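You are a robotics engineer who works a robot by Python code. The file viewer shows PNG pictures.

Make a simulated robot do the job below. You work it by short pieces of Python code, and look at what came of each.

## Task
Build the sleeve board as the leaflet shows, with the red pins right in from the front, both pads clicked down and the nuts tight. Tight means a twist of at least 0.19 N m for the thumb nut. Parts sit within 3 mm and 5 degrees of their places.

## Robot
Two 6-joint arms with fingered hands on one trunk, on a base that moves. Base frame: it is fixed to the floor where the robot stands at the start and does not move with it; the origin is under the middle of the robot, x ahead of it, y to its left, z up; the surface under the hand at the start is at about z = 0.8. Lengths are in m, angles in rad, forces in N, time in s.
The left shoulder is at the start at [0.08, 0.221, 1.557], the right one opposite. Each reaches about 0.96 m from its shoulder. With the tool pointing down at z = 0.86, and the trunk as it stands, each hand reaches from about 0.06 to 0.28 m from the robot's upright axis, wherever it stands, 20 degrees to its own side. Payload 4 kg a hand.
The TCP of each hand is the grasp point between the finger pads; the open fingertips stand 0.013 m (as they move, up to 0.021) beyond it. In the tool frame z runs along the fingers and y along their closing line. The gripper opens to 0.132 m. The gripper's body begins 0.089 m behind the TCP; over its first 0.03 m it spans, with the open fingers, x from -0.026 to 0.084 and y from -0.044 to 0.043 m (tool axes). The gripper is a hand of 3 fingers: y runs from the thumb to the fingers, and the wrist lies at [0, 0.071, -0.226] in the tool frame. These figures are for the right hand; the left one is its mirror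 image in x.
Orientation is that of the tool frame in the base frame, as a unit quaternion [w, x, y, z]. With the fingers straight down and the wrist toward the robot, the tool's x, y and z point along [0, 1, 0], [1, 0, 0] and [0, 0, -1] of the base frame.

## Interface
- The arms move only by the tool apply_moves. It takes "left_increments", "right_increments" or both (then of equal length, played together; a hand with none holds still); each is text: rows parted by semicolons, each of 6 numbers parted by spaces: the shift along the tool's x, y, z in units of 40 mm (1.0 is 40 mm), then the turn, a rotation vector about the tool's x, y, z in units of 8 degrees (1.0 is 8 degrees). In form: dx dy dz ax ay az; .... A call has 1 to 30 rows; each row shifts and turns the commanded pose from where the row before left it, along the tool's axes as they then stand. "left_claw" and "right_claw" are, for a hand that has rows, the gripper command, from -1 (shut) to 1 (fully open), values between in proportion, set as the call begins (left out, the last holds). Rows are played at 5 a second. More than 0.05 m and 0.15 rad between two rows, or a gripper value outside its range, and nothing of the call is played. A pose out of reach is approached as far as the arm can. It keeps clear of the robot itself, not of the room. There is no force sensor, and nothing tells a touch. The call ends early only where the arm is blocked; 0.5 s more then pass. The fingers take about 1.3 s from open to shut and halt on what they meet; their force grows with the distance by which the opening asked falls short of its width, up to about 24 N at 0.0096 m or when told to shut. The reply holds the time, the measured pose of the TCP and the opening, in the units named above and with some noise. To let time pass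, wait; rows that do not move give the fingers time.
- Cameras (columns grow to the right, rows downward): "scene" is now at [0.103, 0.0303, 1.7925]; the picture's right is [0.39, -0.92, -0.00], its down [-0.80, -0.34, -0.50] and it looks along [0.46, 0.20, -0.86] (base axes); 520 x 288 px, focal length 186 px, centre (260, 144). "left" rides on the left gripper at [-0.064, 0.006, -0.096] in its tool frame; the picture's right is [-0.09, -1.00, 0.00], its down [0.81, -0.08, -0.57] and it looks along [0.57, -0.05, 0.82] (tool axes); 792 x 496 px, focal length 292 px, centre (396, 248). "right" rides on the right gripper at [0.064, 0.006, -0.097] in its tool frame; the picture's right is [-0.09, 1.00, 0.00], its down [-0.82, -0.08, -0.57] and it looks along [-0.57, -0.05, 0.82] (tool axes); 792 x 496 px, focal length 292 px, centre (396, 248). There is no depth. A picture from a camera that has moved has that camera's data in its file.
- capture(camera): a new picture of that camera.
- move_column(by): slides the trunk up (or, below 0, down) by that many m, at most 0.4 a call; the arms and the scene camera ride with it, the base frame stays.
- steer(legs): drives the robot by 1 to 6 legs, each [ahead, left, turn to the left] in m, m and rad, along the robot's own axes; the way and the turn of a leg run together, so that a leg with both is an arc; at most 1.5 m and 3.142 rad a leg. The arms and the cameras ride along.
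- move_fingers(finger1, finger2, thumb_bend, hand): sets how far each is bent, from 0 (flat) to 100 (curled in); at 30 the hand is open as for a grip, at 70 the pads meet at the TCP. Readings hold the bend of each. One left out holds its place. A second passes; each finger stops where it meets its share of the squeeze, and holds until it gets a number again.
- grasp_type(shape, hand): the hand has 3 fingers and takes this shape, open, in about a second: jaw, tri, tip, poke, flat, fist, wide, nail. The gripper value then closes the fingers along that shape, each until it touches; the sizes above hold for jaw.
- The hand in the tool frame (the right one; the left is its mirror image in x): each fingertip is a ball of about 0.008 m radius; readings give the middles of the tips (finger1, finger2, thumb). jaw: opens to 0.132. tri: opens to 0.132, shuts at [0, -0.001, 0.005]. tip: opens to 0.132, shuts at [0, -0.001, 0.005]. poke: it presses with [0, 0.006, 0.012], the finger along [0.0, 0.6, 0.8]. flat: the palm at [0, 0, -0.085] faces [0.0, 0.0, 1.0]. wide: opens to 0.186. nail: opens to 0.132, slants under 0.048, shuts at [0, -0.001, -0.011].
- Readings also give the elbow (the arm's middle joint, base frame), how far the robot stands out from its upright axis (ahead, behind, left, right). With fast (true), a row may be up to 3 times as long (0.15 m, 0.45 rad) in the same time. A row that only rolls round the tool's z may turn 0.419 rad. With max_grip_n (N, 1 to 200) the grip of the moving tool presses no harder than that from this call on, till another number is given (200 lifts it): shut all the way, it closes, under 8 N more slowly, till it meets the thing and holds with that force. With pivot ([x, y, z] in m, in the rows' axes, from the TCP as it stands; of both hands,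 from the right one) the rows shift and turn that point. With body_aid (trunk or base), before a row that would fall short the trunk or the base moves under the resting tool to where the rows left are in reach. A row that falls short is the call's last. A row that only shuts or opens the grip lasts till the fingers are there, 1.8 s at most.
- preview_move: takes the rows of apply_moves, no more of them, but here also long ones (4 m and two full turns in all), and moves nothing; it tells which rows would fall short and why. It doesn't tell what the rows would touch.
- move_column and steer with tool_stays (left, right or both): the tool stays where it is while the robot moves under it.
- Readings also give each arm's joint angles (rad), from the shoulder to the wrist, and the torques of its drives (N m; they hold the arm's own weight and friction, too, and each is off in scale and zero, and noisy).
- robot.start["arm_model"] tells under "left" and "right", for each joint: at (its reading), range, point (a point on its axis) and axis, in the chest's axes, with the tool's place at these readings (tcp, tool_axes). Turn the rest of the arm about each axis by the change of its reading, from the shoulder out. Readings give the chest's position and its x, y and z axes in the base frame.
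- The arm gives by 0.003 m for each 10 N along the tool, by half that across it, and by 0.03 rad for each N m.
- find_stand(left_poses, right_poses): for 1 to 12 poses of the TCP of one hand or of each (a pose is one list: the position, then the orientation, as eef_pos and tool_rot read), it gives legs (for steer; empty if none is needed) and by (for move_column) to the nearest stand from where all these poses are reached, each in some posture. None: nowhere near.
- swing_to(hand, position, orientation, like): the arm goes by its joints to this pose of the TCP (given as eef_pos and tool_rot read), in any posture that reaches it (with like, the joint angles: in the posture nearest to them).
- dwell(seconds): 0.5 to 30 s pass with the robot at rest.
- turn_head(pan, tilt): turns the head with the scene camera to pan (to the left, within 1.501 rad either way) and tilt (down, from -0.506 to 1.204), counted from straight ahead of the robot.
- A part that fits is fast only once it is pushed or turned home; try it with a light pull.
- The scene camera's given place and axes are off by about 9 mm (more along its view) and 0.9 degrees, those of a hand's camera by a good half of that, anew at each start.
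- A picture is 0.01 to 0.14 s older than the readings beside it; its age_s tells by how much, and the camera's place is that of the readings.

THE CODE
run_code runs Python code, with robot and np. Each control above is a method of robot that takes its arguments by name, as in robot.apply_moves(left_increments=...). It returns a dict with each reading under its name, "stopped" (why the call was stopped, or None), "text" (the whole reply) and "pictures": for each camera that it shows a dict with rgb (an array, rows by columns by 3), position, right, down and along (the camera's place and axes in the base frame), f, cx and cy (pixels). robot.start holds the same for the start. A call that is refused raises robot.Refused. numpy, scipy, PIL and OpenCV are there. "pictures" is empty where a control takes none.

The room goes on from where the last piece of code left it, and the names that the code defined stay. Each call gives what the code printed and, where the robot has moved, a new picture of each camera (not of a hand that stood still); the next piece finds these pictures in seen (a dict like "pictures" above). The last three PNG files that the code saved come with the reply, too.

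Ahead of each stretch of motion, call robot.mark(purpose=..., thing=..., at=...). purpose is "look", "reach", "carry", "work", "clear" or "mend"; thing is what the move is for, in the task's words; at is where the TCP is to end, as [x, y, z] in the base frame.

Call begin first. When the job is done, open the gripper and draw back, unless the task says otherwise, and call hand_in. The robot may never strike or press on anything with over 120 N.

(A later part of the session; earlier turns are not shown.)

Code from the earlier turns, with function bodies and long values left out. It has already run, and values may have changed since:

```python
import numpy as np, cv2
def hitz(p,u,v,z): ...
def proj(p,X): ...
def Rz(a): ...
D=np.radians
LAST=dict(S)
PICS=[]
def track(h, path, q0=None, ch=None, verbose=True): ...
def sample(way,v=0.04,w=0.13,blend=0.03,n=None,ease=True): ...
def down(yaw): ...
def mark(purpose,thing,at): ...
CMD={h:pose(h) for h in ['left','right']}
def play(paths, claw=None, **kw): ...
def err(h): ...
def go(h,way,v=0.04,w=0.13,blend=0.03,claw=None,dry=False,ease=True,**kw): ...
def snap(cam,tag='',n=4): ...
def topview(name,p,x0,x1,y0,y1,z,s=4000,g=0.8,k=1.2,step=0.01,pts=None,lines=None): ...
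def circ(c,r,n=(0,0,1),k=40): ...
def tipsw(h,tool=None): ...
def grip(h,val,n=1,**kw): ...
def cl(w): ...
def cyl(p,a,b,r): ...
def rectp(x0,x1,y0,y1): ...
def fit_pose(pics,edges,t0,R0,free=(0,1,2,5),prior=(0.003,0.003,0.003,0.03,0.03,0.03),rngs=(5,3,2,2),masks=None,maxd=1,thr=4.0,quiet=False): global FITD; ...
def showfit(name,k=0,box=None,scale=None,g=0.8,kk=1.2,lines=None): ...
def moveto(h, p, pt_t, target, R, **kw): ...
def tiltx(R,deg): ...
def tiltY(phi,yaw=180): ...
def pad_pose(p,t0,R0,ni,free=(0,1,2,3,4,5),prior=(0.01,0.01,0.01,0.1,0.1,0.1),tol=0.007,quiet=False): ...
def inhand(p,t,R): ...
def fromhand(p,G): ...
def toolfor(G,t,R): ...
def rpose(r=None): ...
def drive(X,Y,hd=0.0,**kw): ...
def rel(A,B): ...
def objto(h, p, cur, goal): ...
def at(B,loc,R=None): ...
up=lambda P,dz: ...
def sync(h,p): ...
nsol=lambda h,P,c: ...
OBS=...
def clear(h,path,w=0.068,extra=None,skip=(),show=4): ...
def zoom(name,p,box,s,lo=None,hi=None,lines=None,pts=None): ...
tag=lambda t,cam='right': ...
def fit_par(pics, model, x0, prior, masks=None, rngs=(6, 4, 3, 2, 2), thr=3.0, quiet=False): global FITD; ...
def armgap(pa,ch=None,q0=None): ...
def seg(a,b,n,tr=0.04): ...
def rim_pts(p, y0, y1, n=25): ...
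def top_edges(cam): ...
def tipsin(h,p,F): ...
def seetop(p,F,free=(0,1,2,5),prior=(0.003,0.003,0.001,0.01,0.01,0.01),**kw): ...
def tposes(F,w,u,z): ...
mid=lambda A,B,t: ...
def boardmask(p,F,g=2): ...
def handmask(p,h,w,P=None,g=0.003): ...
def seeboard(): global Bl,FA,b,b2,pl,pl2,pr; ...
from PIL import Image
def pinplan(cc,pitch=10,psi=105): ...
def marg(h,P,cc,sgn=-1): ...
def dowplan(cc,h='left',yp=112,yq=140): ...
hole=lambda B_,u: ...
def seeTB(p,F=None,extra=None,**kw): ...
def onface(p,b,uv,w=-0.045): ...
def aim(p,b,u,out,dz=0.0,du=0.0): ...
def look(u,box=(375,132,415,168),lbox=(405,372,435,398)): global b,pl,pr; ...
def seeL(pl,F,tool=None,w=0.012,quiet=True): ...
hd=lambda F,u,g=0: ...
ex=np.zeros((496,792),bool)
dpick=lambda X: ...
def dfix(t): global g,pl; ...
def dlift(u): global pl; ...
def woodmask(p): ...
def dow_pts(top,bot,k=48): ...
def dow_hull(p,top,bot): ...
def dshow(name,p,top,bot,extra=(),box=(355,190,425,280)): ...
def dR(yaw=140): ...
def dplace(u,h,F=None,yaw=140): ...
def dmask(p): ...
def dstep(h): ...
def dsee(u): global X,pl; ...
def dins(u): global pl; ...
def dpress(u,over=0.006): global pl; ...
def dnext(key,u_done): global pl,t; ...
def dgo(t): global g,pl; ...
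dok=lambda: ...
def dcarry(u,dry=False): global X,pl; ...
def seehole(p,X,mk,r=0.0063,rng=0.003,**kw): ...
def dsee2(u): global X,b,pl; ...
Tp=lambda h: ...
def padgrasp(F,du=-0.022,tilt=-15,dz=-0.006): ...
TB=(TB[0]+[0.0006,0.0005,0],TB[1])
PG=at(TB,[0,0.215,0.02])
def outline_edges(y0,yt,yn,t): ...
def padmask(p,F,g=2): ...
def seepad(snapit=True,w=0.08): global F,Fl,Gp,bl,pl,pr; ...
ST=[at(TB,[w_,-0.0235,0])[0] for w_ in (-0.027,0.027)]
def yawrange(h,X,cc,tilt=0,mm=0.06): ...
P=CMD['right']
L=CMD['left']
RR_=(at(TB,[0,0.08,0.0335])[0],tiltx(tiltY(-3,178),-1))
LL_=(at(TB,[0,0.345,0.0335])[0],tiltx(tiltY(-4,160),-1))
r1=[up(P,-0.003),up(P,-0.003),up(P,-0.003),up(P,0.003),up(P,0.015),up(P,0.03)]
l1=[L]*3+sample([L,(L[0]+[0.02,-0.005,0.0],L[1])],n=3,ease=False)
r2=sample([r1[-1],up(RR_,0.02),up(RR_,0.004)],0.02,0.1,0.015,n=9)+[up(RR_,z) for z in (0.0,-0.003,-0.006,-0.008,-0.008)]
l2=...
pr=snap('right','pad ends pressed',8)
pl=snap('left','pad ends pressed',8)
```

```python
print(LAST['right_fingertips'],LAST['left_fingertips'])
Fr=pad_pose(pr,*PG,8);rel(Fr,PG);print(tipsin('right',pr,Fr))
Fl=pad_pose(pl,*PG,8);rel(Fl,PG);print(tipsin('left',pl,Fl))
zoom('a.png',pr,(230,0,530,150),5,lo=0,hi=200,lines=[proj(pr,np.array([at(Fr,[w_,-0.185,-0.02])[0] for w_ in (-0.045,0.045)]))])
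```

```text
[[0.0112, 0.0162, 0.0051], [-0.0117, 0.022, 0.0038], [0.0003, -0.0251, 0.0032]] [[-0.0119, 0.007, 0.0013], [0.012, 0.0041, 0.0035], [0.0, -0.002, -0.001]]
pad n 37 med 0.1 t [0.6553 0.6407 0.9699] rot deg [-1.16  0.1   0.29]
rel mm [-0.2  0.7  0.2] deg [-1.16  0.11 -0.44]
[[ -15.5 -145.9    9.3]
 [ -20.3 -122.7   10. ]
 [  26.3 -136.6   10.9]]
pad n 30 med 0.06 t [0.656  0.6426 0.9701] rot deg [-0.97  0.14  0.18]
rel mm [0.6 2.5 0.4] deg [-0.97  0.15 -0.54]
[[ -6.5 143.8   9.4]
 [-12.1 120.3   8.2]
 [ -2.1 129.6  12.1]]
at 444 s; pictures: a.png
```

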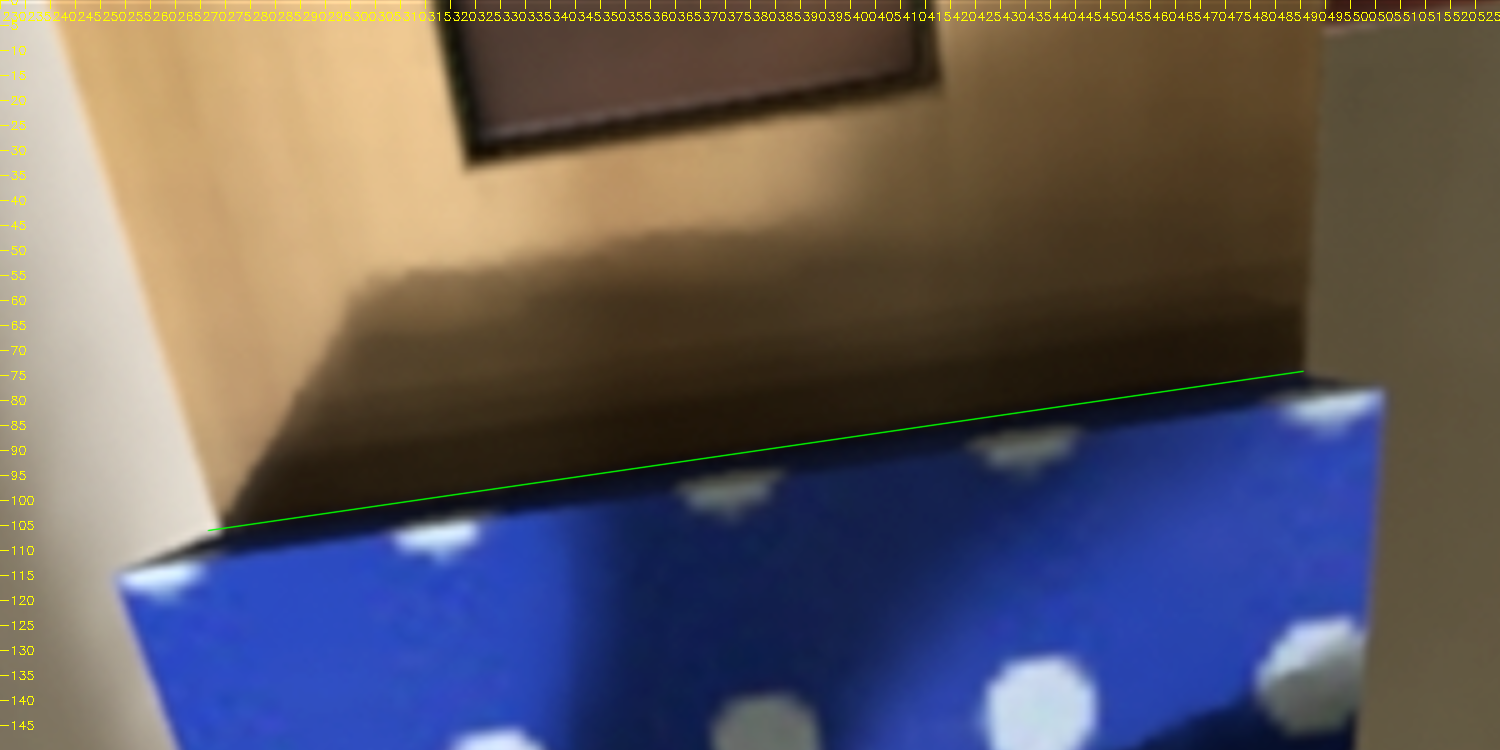

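```python
p=tag('pin 3 pressed');zoom('a.png',p,(362,75,402,155),14,lo=40,hi=255)
ps=[q for q in PICS if q['tag']=='pin at hole' and q['cam']=='right'];p=ps[4];zoom('b.png',p,(410,85,460,175),12,lo=40,hi=255)
PLT=(np.array([0.7535,-0.1735,0.815]),Rz(D(-1.3)))
for z in (1.44,1.48):
    for yaw in (178.7,):
        print(z,[(Y,[ (s[0][0][3],s[0][1]) if s else None for s in [nsol('right',(PLT[0]+[0,0,dz],down(yaw)),np.array([0.126,Y,z])) for dz in (0.003,0.06,0.19)]]) for Y in (-0.08,-0.11,-0.14,-0.17)])
```

```text
1.44 [(-0.08, [(1.19, 0.24), (1.37, 0.2), (1.66, 0.12)]), (-0.11, [(1.14, 0.32), (1.33, 0.26), (1.62, 0.17)]), (-0.14, [(1.09, 0.4), (1.29, 0.33), (1.58, 0.23)]), (-0.17, [(1.03, 0.47), (1.23, 0.4), (1.53, 0.28)])]
1.48 [(-0.08, [(1.02, 0.29), (1.25, 0.23), (1.59, 0.14)]), (-0.11, [(0.97, 0.38), (1.21, 0.3), (1.55, 0.2)]), (-0.14, [(0.91, 0.47), (1.16, 0.38), (1.51, 0.25)]), (-0.17, [(0.84, 0.56), (1.1, 0.45), (1.46, 0.31)])]
at 444 s; pictures: a.png, b.png
```

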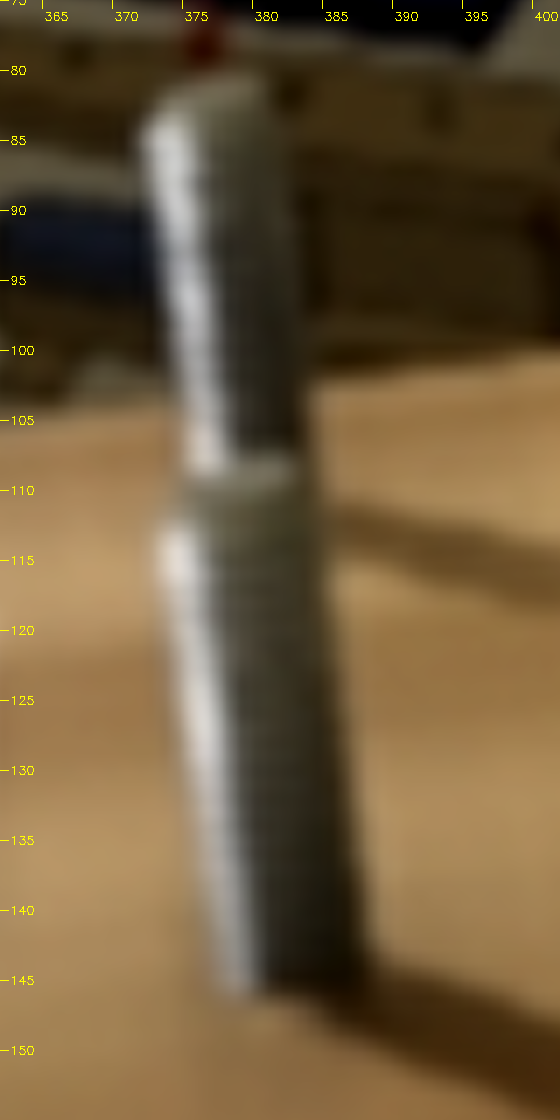

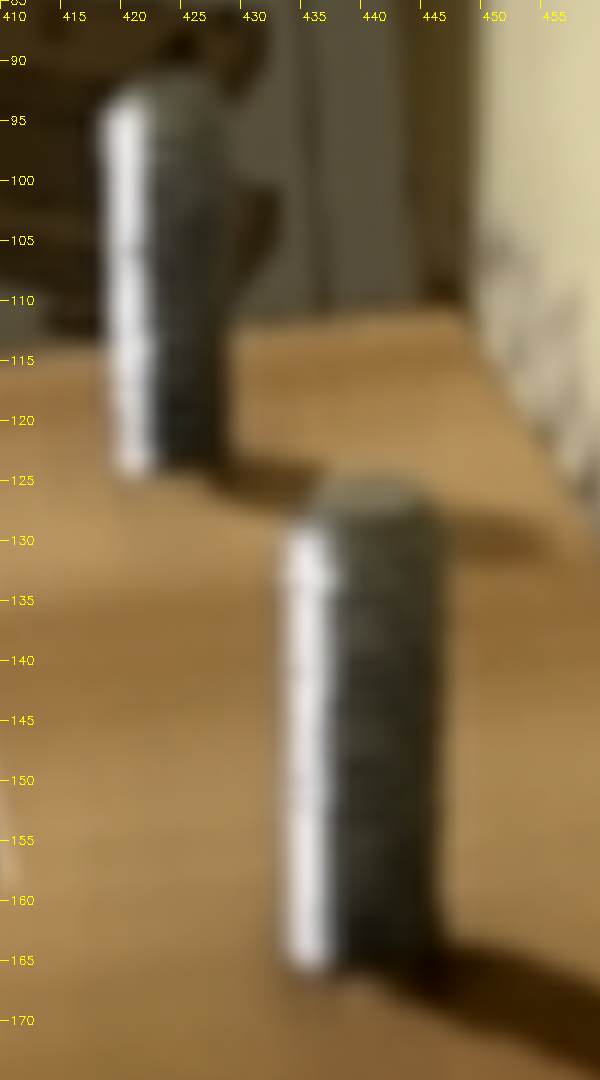

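```python
P=CMD['right'];L=CMD['left'];Ys=-0.07;dY=rpose()[0][1]-Ys
Rpre=(np.array([PLT[0][0],PLT[0][1]+dY,1.01]),down(178.7));Lw=(np.array([0.525,0.715,1.045]),tiltY(-13,176))
l1=sample([L,up(L,0.045),Lw],0.035,0.12,0.02);r1=[P]*3+sample([P,up(P,0.05),Rpre],0.035,0.12,0.02)
N=max(len(l1),len(r1));l1+=[l1[-1]]*(N-len(l1));r1+=[r1[-1]]*(N-len(r1))
track('right',r1);track('left',l1);clear('left',l1[2:],w=0.01);clear('right',r1[5:],w=0.03);armgap({'right':r1,'left':l1})
mark('clear','big pad',Rpre[0])
play({'right':r1,'left':l1});err('right');err('left')
pr=snap('right','pad done',8);pl=snap('left','pad done',8)
Fr=pad_pose(pr,*PG,8);rel(Fr,PG)
```

```text
right n 12 unreach 0 min margin 0.10 max jump 0.07 end [-0.25  0.4   0.    1.66 -0.17 -1.37 -2.9 ]
left n 12 unreach 0 min margin 0.10 max jump 0.12 end [ 0.49 -0.07  0.    2.38  0.51 -1.73  2.91]
clear [('bpad', 38, 0.0, 5), ('top', 58, 0.0, 5), ('h3', 144, 2.5, 10), ('spad', 148, 0.0, 5)]
clear [('studs', 33, 3.0, 5), ('leaflet', 33, 6.0, 12), ('bpad', 36, 1.0, 5), ('top', 51, 3.5, 5)]
arm gap mm [145 143 147 151 156 187 220 254 286 299 307 310]
right at [0.7514 0.3144 1.0123] meas-cmd mm [-2.1  2.   2.3] deg [-0.16  0.02 -0.23] w 0.0034 q [-0.258, 0.38, 0.0, 1.702, -0.182, -1.403, -2.899]
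left at [0.5247 0.7161 1.0448] meas-cmd mm [-0.3  1.1 -0.2] deg [-0.02 -0.25 -0.12] w 0.0039 q [0.508, -0.091, 0.0, 2.403, 0.524, -1.742, 2.899]
pad n 11 med 0.03 t [0.6549 0.642  0.9706] rot deg [0.12 0.2  0.22]
rel mm [-0.6  2.   0.9] deg [ 0.12  0.2  -0.5 ]
at 447 s; pictures: scene, right, left
```

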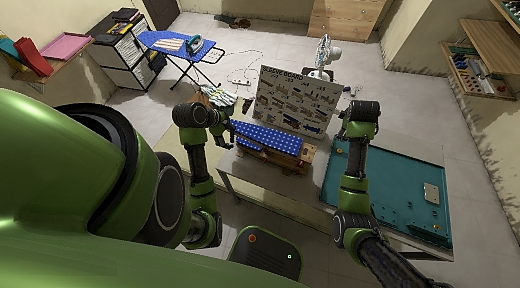

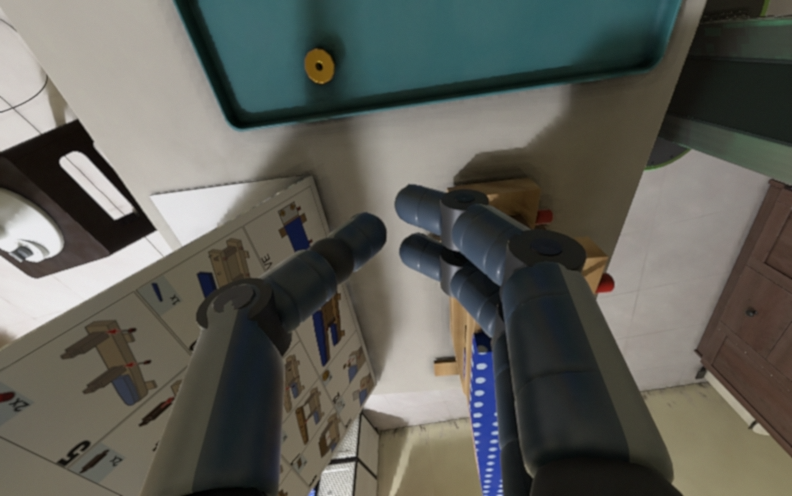

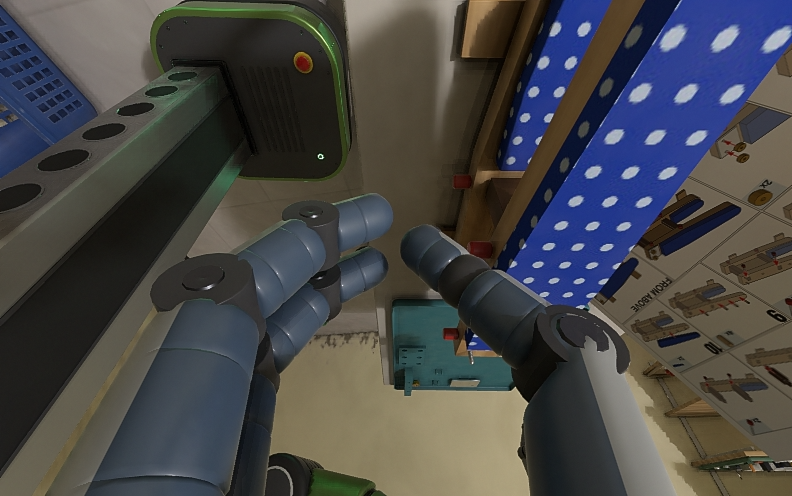

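```python
prN=pr
mark('reach','metal plate',PLT[0])
drive(0.124,Ys,0.0)
pr=snap('right','x',4);pl=snap('left','x',4);sync('right',pr);sync('left',pl)
G=(PLT[0]+[0,0,0.045],down(178.7))
go('right',[G],v=0.03,claw=cl(0.106),max_grip_n=10)
pr=snap('right','above plate',8)
```

```text
robot [ 0.1198 -0.0753] 0.0 None
left at [0.5195 0.2256 1.0469] meas-cmd mm [ 4.4 -2.1  1.9] deg [-0.08 -0.14 -0.54] w 0.0039 q [0.508, -0.089, 0.0, 2.403, 0.525, -1.744, 2.901]
right at [ 0.7492 -0.1755  1.011 ] meas-cmd mm [ 1.6 -3.   1. ] deg [ 0.   -0.   -0.73] w 0.0034 q [-0.258, 0.38, 0.0, 1.7, -0.182, -1.401, -2.897]
right n 7 unreach 0 min margin 0.11 max jump 0.08 end [-0.26  0.32  0.    1.33 -0.21 -0.98 -2.81]
right at [ 0.7528 -0.173   0.8612] meas-cmd mm [-0.7  0.5  1.2] deg [-0.25 -0.04 -0.06] w 0.1045 q [-0.26, 0.316, 0.0, 1.346, -0.215, -0.993, -2.81]
at 453 s; pictures: scene, right, left
```

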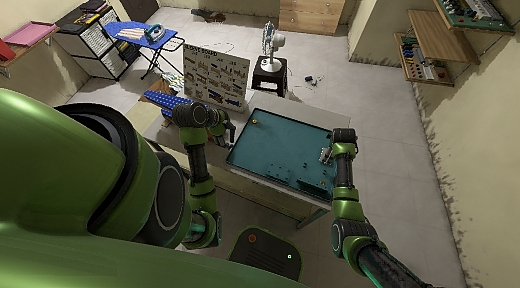

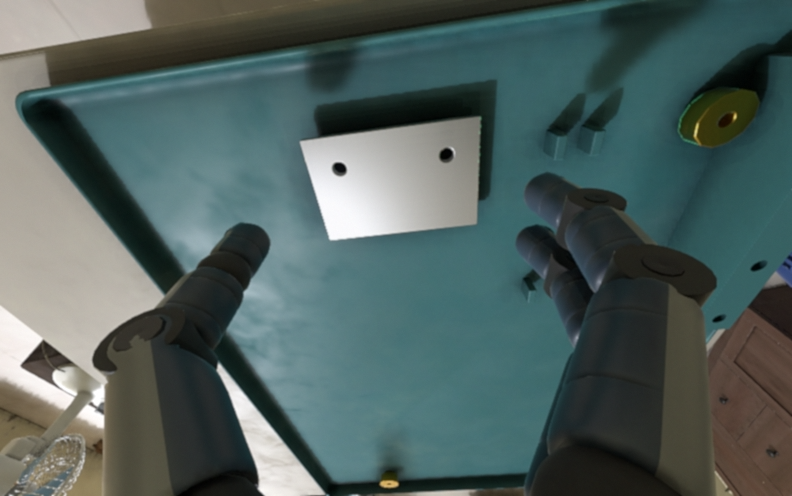

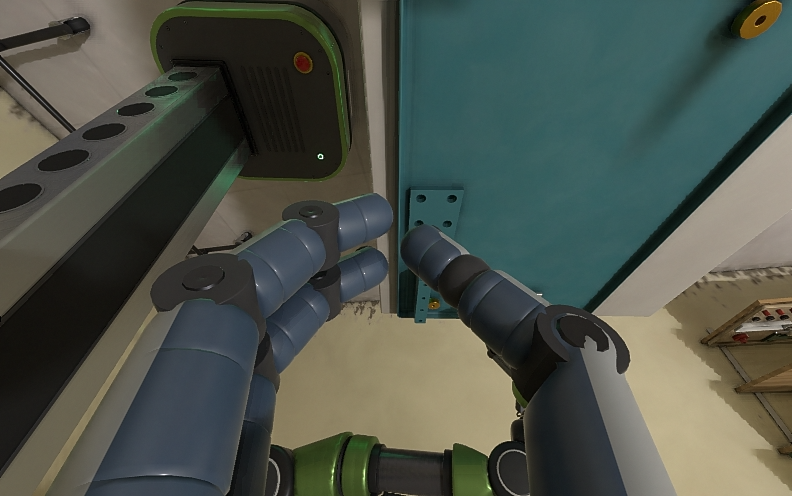

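```python
def plate_local(a,bb,hw,hu,hr):
    X=[];T=[];c=rectp(-a,a,-bb,bb)
    for p_,q_ in zip(c,list(c[1:])+[c[0]]):
        x,t=seg([*p_,0],[*q_,0],30,0.05);X.append(x);T.append(t)
    an=np.linspace(0,2*np.pi,20,endpoint=False)
    for s in (-1,1):
        X.append(np.c_[s*hw+hr*np.cos(an),hu+hr*np.sin(an),0*an]);T.append(np.c_[-np.sin(an),np.cos(an),0*an])
    return np.vstack(X),np.vstack(T)
def plate_model(x,cam,vis):
    X,T=plate_local(*x[4:9]);R=Rz(x[3]);return x[:3]+X@R.T,T@R.T,np.ones(len(X),bool)
x0=[0.7535,-0.1735,0.815,D(1.3),0.043,0.03,0.027,-0.014,0.0035]
xp=fit_par([pr],plate_model,x0,[0.005,0.005,0.0001,0.05,0.003,0.003,0.003,0.003,0.001],rngs=(9,5,3,2,2));showfit('a.png',g=0.8)
print(np.degrees(xp[3]))
pB=tag('over studs');bB=seetop(pB,TB,free=(0,1,2,5),rngs=(6,3,2,2))
for uv in ((343.2,183.0),(436.9,172.6)):
    for h in (0.018,0.02): print(h,((hitz(pB,*uv,bB[0][2]+h)-bB[0])@bB[1]*1e3).round(1))
p=tag('pin 3 before hole');b_=seeTB(p,TB,extra=ex,quiet=True)
zoom('b.png',p,(405,65,440,125),15,lo=30,hi=255,lines=sum([cyl(p,at(b_,[w_,-0.024,0])[0],at(b_,[w_,-0.024,0.02])[0],0.003) for w_ in (-0.026,0.026)],[]))
```

```text
x [ 0.751  -0.1756  0.815   0.0178  0.0432  0.0291  0.0269 -0.0128  0.0034] n 85 inl 82 med 0.08 sd [0.16 0.22 0.1  3.74 0.16 0.21 0.25 0.27 0.14]
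1.0204030471770784
fit d mm [-1.36 -0.29 -0.01] deg [ 0.    0.   -0.18] n 355 inl 296 med 0.34 sd [0.11 0.12 0.25 0.97]
0.018 [ 26.9 -22.7  18. ]
0.02 [ 26.5 -22.8  20. ]
0.018 [-26.7 -22.9  18. ]
0.02 [-26.5 -23.1  20. ]
rel mm [-1.2 -0.1  2. ] deg [ 0.   0.  -0.1]
at 453 s; pictures: a.png, b.png
```

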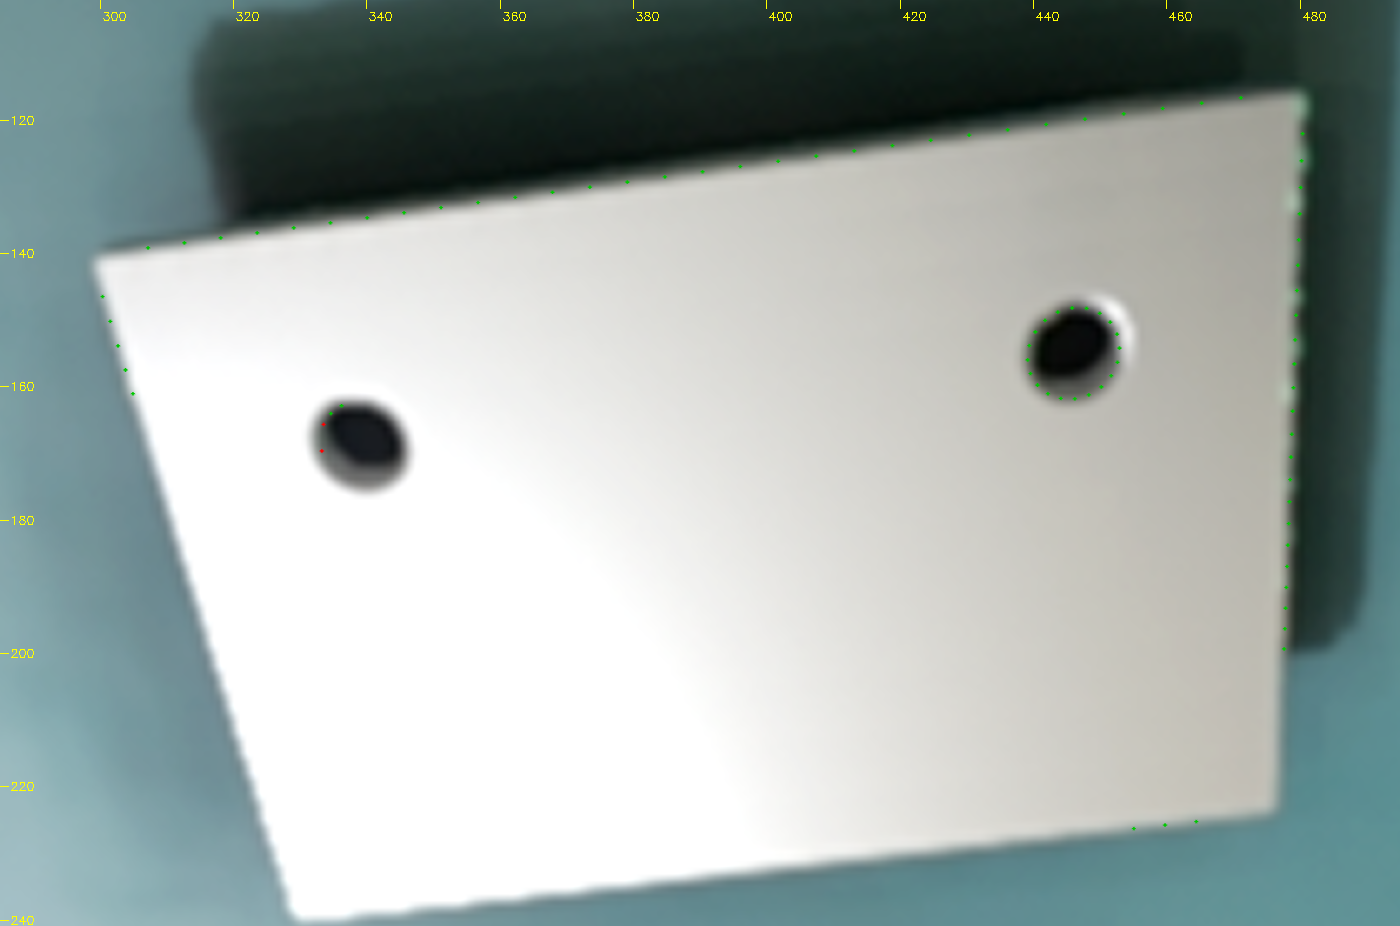

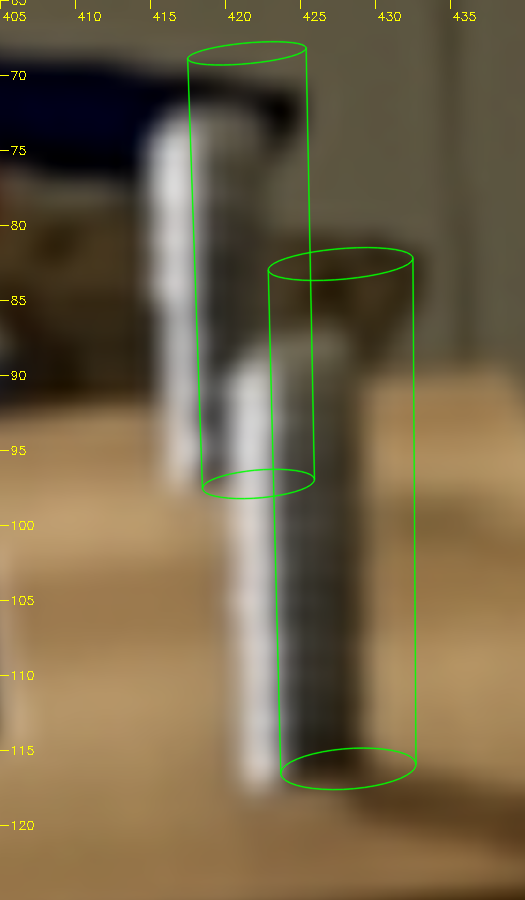

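```python
nm_=np.zeros((496,792),bool)
xp=fit_par([pr],plate_model,xp,[0.005,0.005,0.0001,0.05,0.003,0.003,0.003,0.003,0.001],masks=[nm_],rngs=(3,2,2))
PLD=xp[4:9].copy();PLT=(xp[:3].copy(),Rz(xp[3]))
def plate_edges(cam):
    X,T=plate_local(*PLD);return list(zip(X,T))
G=(at(PLT,[0,-0.002,0.0042])[0],PLT[1]@down(180))
Pn=moveto('right',pr,[0,0,0],*G)
go('right',[up(Pn,0.015),Pn],v=0.015,blend=0.005)
pr=snap('right','at plate',8)
def tipmask(p,h='right'):
    m=np.zeros((496,792),np.uint8)
    for x in tipsw(h,p['tool']):
        z=(x-p['position'])@p['along'];cv2.circle(m,tuple(proj(p,x).round().astype(int).tolist()),int(p['f']*0.012*np.linalg.norm(x-p['position'])/z**2),1,-1)
    return m>0
def seeplate(p,F,free=(0,1,2,5),extra=None,**kw):
    mk=tipmask(p)
    if extra is not None: mk|=extra
    return fit_pose([p],plate_edges,*F,free=free,prior=(0.003,0.003,0.003,0.05,0.05,0.03),masks=[mk],thr=4,rngs=(6,4,2,2),**kw)
F=seeplate(pr,PLT);print(tipsin('right',pr,F),LAST['right_joint torques']);showfit('a.png',g=0.8)
```

```text
x [ 0.7511 -0.1756  0.815   0.0176  0.0432  0.029   0.0271 -0.0127  0.0034] n 160 inl 157 med 0.09 sd [0.07 0.09 0.1  2.42 0.09 0.08 0.18 0.15 0.11]
right n 4 unreach 0 min margin 0.14 max jump 0.04 end [-0.24  0.32  0.    1.2  -0.18 -0.84 -2.85]
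right at [ 0.7503 -0.1773  0.82  ] meas-cmd mm [-1.1  0.9  1.9] deg [-0.34  0.07  0.13] w 0.1045 q [-0.244, 0.312, 0.0, 1.229, -0.187, -0.862, -2.854]
fit d mm [-0.04  0.42  0.46] deg [0.   0.   0.15] n 160 inl 151 med 0.15 sd [0.06 0.09 0.13 2.18]
[[-61.7 -14.2   0.3]
 [-61.2  10.   -0.4]
 [ 61.9  -1.9   0.3]] [2.05, 19.83, -0.06, 10.74, -0.17, 0.6, 0.28]
at 454 s; pictures: scene, right, a.png
```

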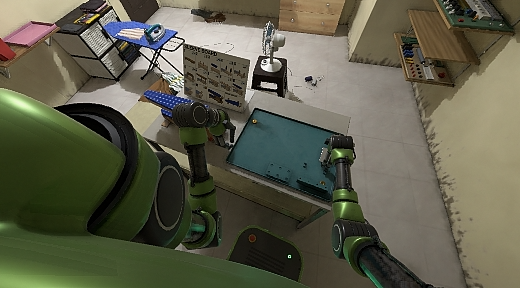

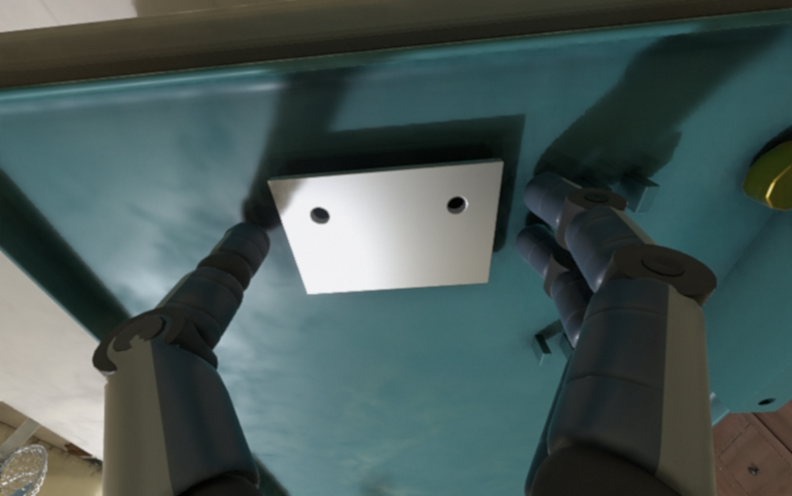

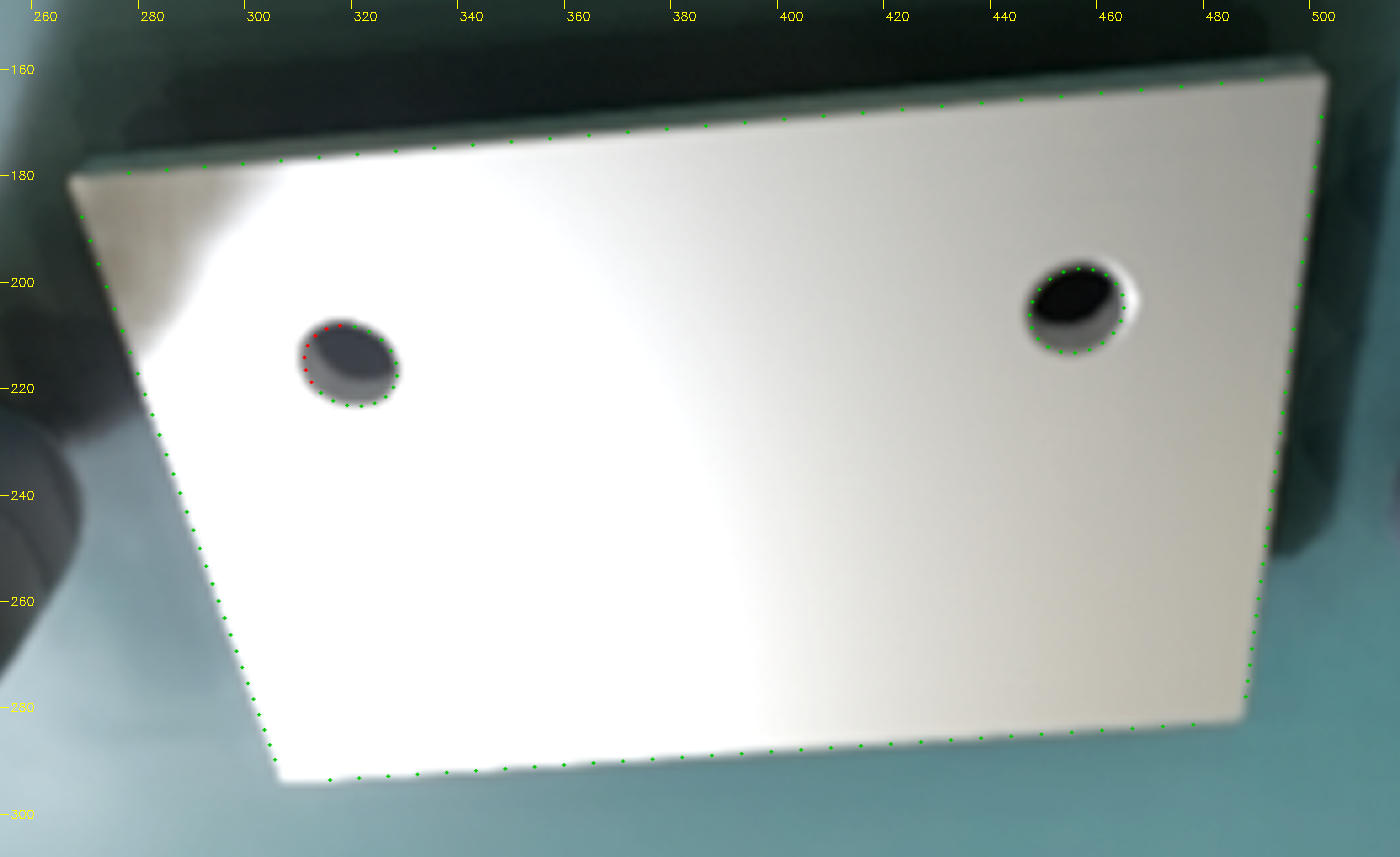

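```python
P=CMD['right'];play({'right':[up(P,-0.0018)]});err('right')
grip('right',cl(0.07),max_grip_n=10)
pr=snap('right','plate gripped',8);F=seeplate(pr,F,free=(0,1,2,3,4,5));print(tipsin('right',pr,F),LAST['right_joint torques']);GpT=inhand(pr,*F)
```

```text
right at [ 0.7512 -0.1773  0.8179] meas-cmd mm [-0.2  0.9  1.6] deg [-0.34  0.07  0.29] w 0.1045 q [-0.244, 0.312, 0.0, 1.223, -0.187, -0.857, -2.854]
right w 0.0804 [[0.0124, 0.0496, 0.0047], [-0.0122, 0.0495, 0.0052], [0.0002, -0.0492, 0.0038]] [45.0, 45.0, 46.0] t 455.6
fit d mm [-0.87  0.31 -0.47] deg [-0.04 -0.05 -0.32] n 119 inl 110 med 0.12 sd [0.12 0.16 0.27 5.04 6.38 3.48]
[[-48.6 -15.4  -1.8]
 [-48.7   9.2  -2.3]
 [ 50.1  -2.4  -1.1]] [1.81, 20.47, -0.06, 10.83, -0.26, 0.68, 0.26]
at 456 s; pictures: scene, right
```

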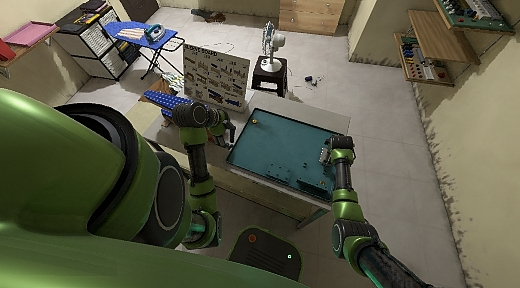

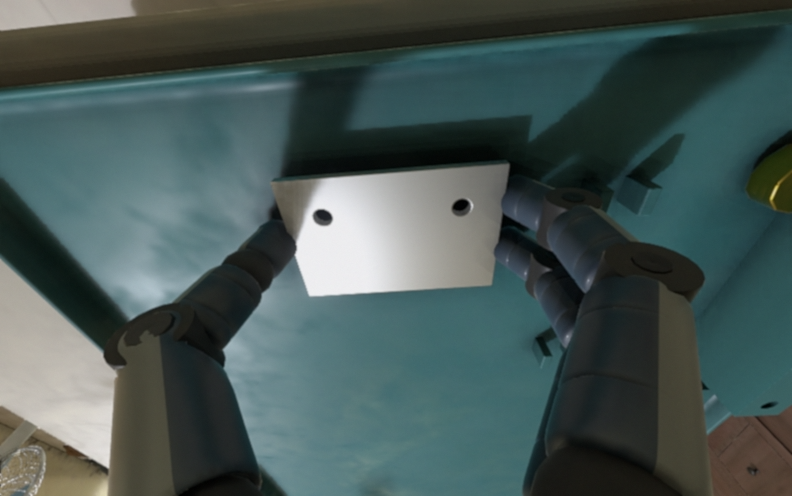

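```python
PLG=at(TB,[0,-0.0095,0.003])
mark('carry','metal plate',PLG[0])
P=CMD['right'];play({'right':[up(P,z) for z in (0.002,0.006,0.012,0.018,0.022)]});err('right')
pr=snap('right','plate lifted',8);F=seeplate(pr,fromhand(pr,GpT),free=(0,1,2,3,4,5));rel(inhand(pr,*F),GpT);print(tipsin('right',pr,F));GpT=inhand(pr,*F)
```

```text
right at [ 0.7507 -0.1776  0.8389] meas-cmd mm [-0.7  0.6  0.6] deg [-0.34  0.07  0.29] w 0.0803 q [-0.244, 0.305, 0.0, 1.295, -0.178, -0.922, -2.868]
fit d mm [ 0.05  0.11 -0.15] deg [-0.18 -0.1  -0.06] n 119 inl 103 med 0.12 sd [0.14 0.18 0.31 5.4  6.67 3.8 ]
rel mm [ 0.1  0.1 -0.2] deg [-0.18 -0.09 -0.05]
[[-48.6 -15.5  -1.6]
 [-48.    8.2  -1.4]
 [ 50.   -2.4  -1.1]]
at 457 s; pictures: scene, right
```

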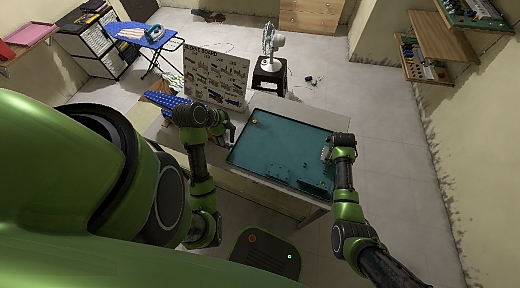

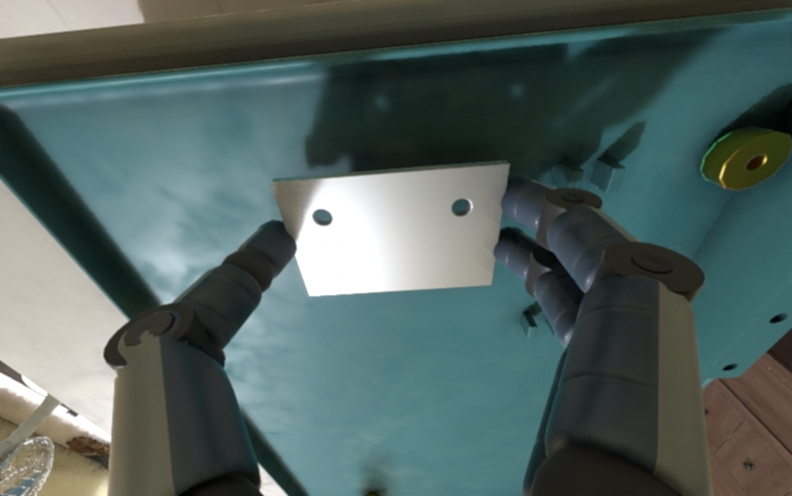

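```python
pa_=tag('above plate');pz=tag('parked over plate');p1=tag('at panel')
topview('a.png',p1,0.55,0.67,-0.26,-0.13,0.816,s=7000)
topview('b.png',pz,0.55,0.67,-0.26,-0.13,0.816,s=7000)
zoom('c.png',prN,(295,40,345,95),16,lo=0,hi=220)
```

```text
at 457 s; pictures: a.png, b.png, c.png
```

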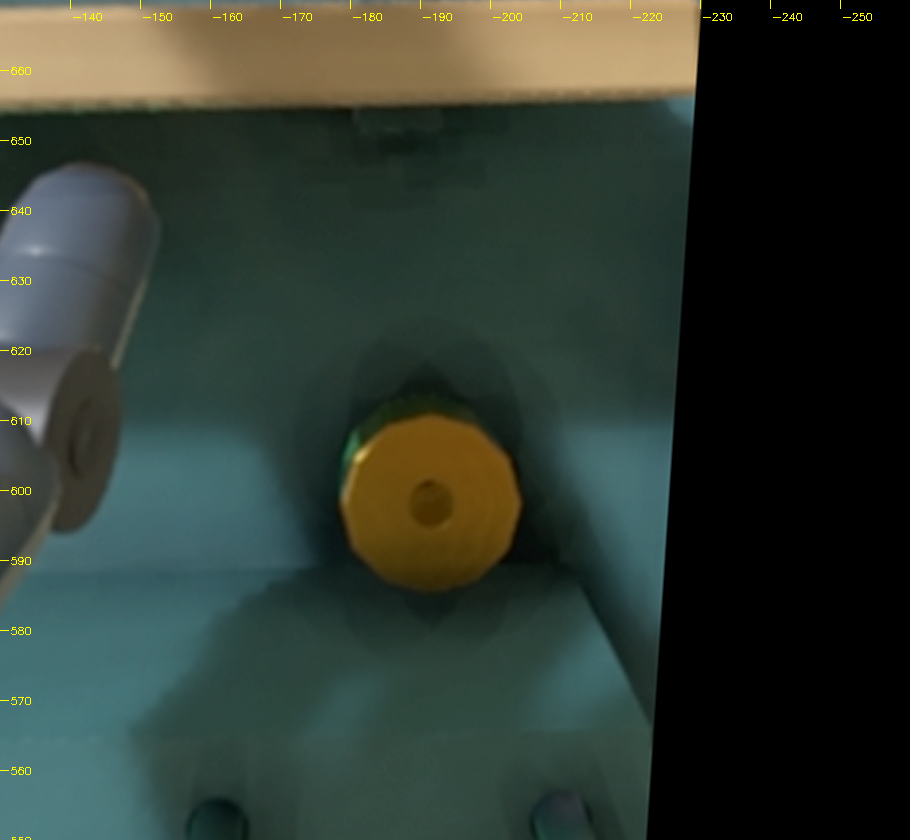

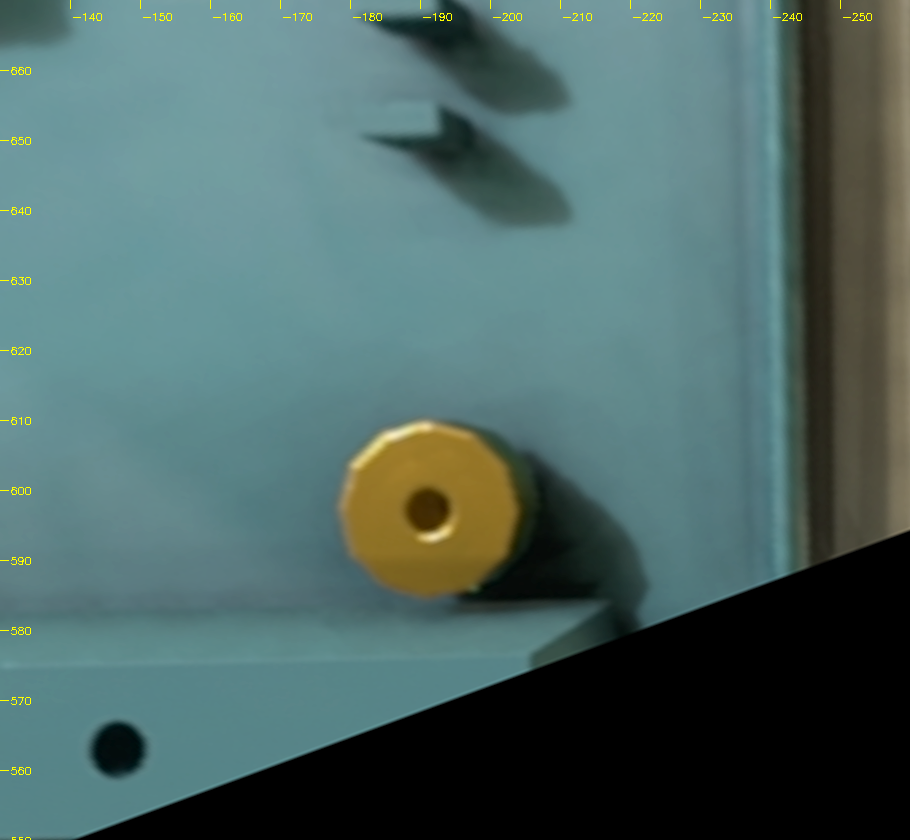

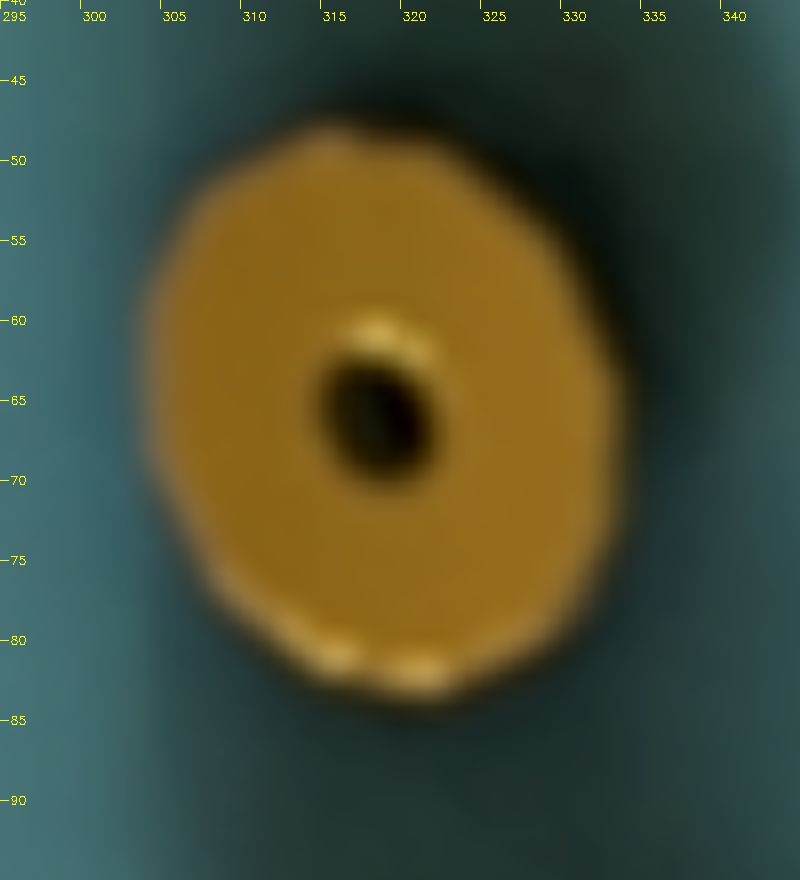

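```python
TB=(at(TB,[0,0.215,0])[0]-Rz(D(-0.4))@TB[1]@[0,0.215,0]+[0,0.0008,0],Rz(D(-0.4))@TB[1]);PG=at(TB,[0,0.215,0.02]);PLG=at(TB,[0,-0.0095,0.003])
Yf=0.27;dY=Yf-rpose()[0][1]
Gt=toolfor(GpT,*at(PLG,[0,-0.01,0.052]));Gc=(Gt[0]-[0,dY,0],Gt[1]);P=CMD['right']
way=[(np.array([0.74,-0.16,0.90]),P[1]),Gc]
pa=sample([P]+way,0.035,0.1,0.04);o=track('right',pa);armgap({'right':pa,'left':[CMD['left']]*len(pa)});print(Gc[0])
play({'right':pa,'left':[CMD['left']]*len(pa)},{'left':1.0});err('right')
pr=snap('right','plate up',8);F=seeplate(pr,fromhand(pr,GpT),free=(0,1,2,3,4,5));rel(inhand(pr,*F),GpT);print(tipsin('right',pr,F))
```

```text
right n 11 unreach 0 min margin 0.14 max jump 0.09 end [-0.74  0.46  0.    1.56 -0.44 -1.46 -2.5 ]
arm gap mm [310 308 303 293 266 239 209 181 154 133 123]
[0.6577 0.0583 1.0076]
right at [0.6559 0.0601 1.0051] meas-cmd mm [-1.8  1.8 -2.5] deg [-0.25  0.36 -0.18] w 0.0803 q [-0.749, 0.456, 0.0, 1.564, -0.442, -1.477, -2.494]
fit d mm [0.14 0.04 0.09] deg [-0.07  0.13 -0.02] n 120 inl 102 med 0.14 sd [0.16 0.2  0.33 5.58 6.89 4.03]
rel mm [0.1 0.  0.1] deg [-0.07  0.13 -0.02]
[[-48.8 -15.6  -1.8]
 [-48.1   8.1  -1.6]
 [ 49.9  -2.4  -1. ]]
at 460 s; pictures: scene, right, left
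```

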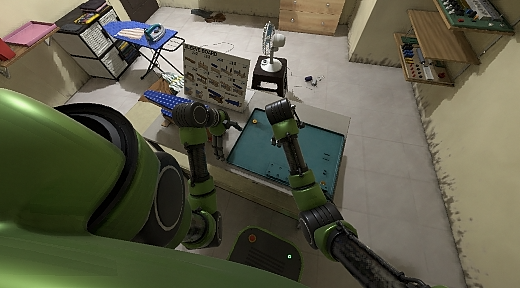

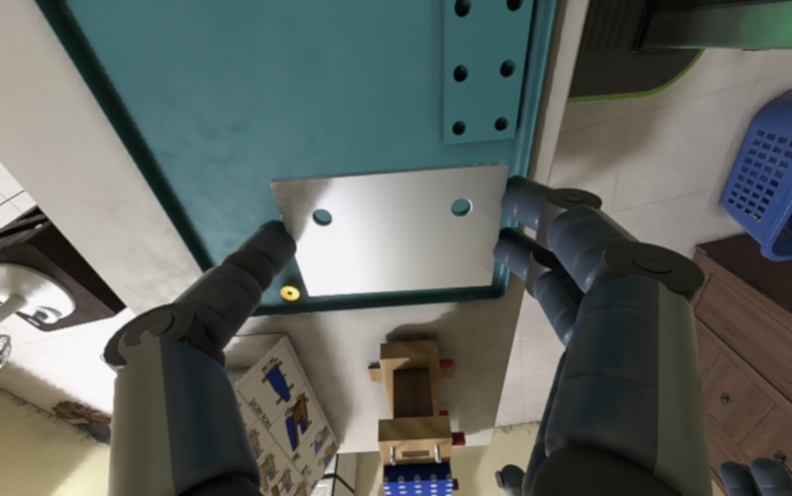

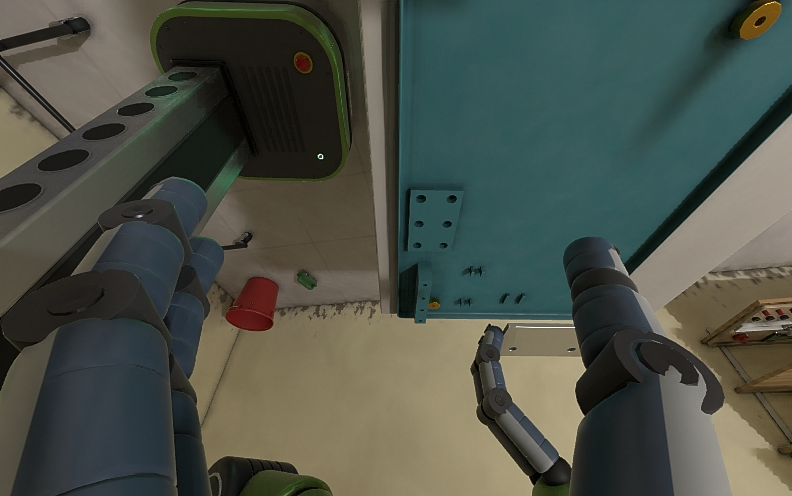

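```python
drive(0.124,Yf,0.0)
pr=snap('right','plate near',8);pl=snap('left','plate near',8);sync('right',pr);sync('left',pl)
F=seeplate(pr,fromhand(pr,GpT),free=(0,1,2,3,4,5));rel(inhand(pr,*F),GpT);rel(F,PLG)
Fr=pad_pose(pr,*PG,8);rel(Fr,PG)
```

```text
robot [0.1216 0.2658] 0.63 None
left at [0.5192 0.5735 1.0446] meas-cmd mm [ 1.   2.4 -2.1] deg [-0.15 -0.14  0.09] w 0.1318 q [0.499, -0.091, 0.0, 2.407, 0.518, -1.742, 2.906]
right at [0.6575 0.4082 1.0059] meas-cmd mm [-0.5  2.8 -1.7] deg [-0.13  0.02  0.01] w 0.0803 q [-0.747, 0.449, 0.0, 1.576, -0.442, -1.473, -2.496]
fit d mm [ 0.18  0.09 -0.03] deg [-0.29  0.12  0.01] n 116 inl 92 med 0.23 sd [0.17 0.22 0.37 6.43 8.03 4.37]
rel mm [ 0.2  0.1 -0. ] deg [-0.29  0.13  0.01]
rel mm [ 0.4 -5.6 50.2] deg [-0.46  0.01  0.65]
pad n 42 med 0.05 t [0.6551 0.6398 0.9712] rot deg [0.04 0.01 0.37]
rel mm [-0.4 -1.   1.5] deg [0.04 0.01 0.04]
at 462 s; pictures: scene, right, left
```

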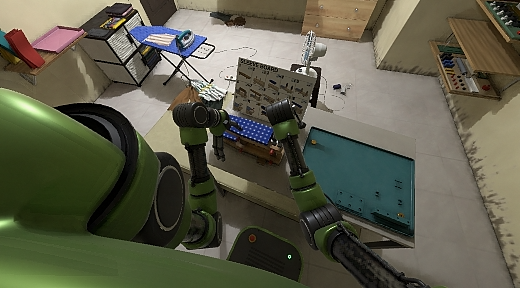

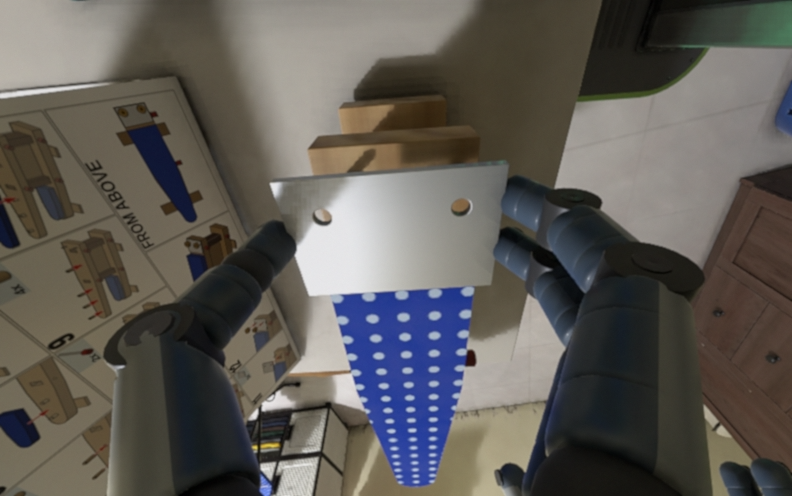

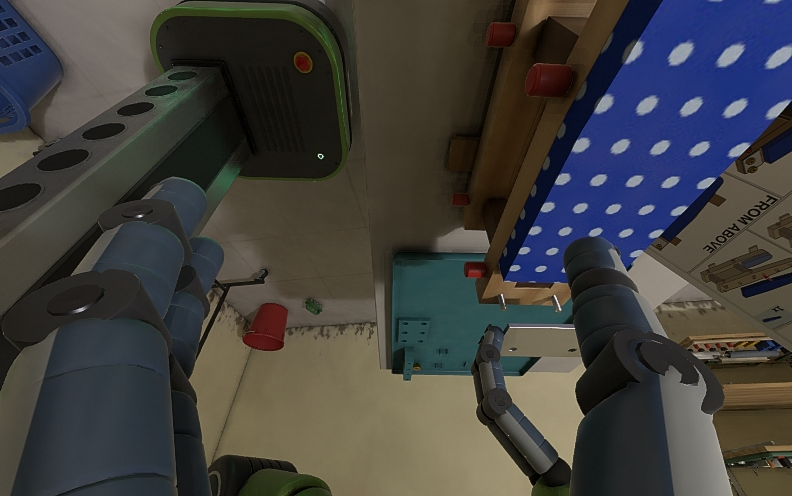

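```python
SU=-0.0224
Bd=at(Fr,[0,-0.215,-0.02]);Bd=(Bd[0],Rz(np.arctan2(Bd[1][1,0],Bd[1][0,0])))
goal=lambda Bd,h:at(Bd,[0,SU-PLD[3],0.003+h])
Pn=objto('right',pr,F,goal(Bd,0.020))
go('right',[up(Pn,0.008),Pn],v=0.012,blend=0.004)
def seeplt():
    global pr,pl,F,Fr,Bd,GpT
    pr=snap('right','plate',8);pl=snap('left','plate',8)
    F=seeplate(pr,fromhand(pr,GpT),free=(0,1,2,3,4,5),quiet=True);print('in hand',end=' ');rel(inhand(pr,*F),GpT)
    Fr=pad_pose(pr,*Fr,8);Bd=at(Fr,[0,-0.215,-0.02]);Bd=(Bd[0],Rz(np.arctan2(Bd[1][1,0],Bd[1][0,0])));rel(F,goal(Bd,0))
    L=[proj(pr,circ(at(Bd,[w_,SU,0.017])[0],0.003)) for w_ in (-0.027,0.027)]
    zoom('a.png',pr,(300,190,345,240),16,lines=L);a=np.array(Image.open('a.png'));zoom('a.png',pr,(438,180,483,230),16,lines=L);Image.fromarray(np.hstack([a,np.array(Image.open('a.png'))])).save('a.png')
    zoom('b.png',pl,(475,275,585,345),12)
seeplt()
```

```text
right n 4 unreach 0 min margin 0.52 max jump 0.03 end [-0.75  0.44  0.    1.5  -0.45 -1.39 -2.44]
right at [0.6579 0.4111 0.9768] meas-cmd mm [ 0.7 -1.3 -0.3] deg [ 0.1  -0.17 -0.21] w 0.0803 q [-0.756, 0.433, 0.0, 1.511, -0.454, -1.405, -2.44]
in hand rel mm [0.2 0.1 0. ] deg [0.07 0.25 0.08]
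pad n 42 med 0.07 t [0.656  0.6401 0.9709] rot deg [-0.01  0.08  0.21]
rel mm [ 0.5 -1.9 20.1] deg [0.51 0.1  0.02]
at 463 s; pictures: scene, right, a.png, b.png
```

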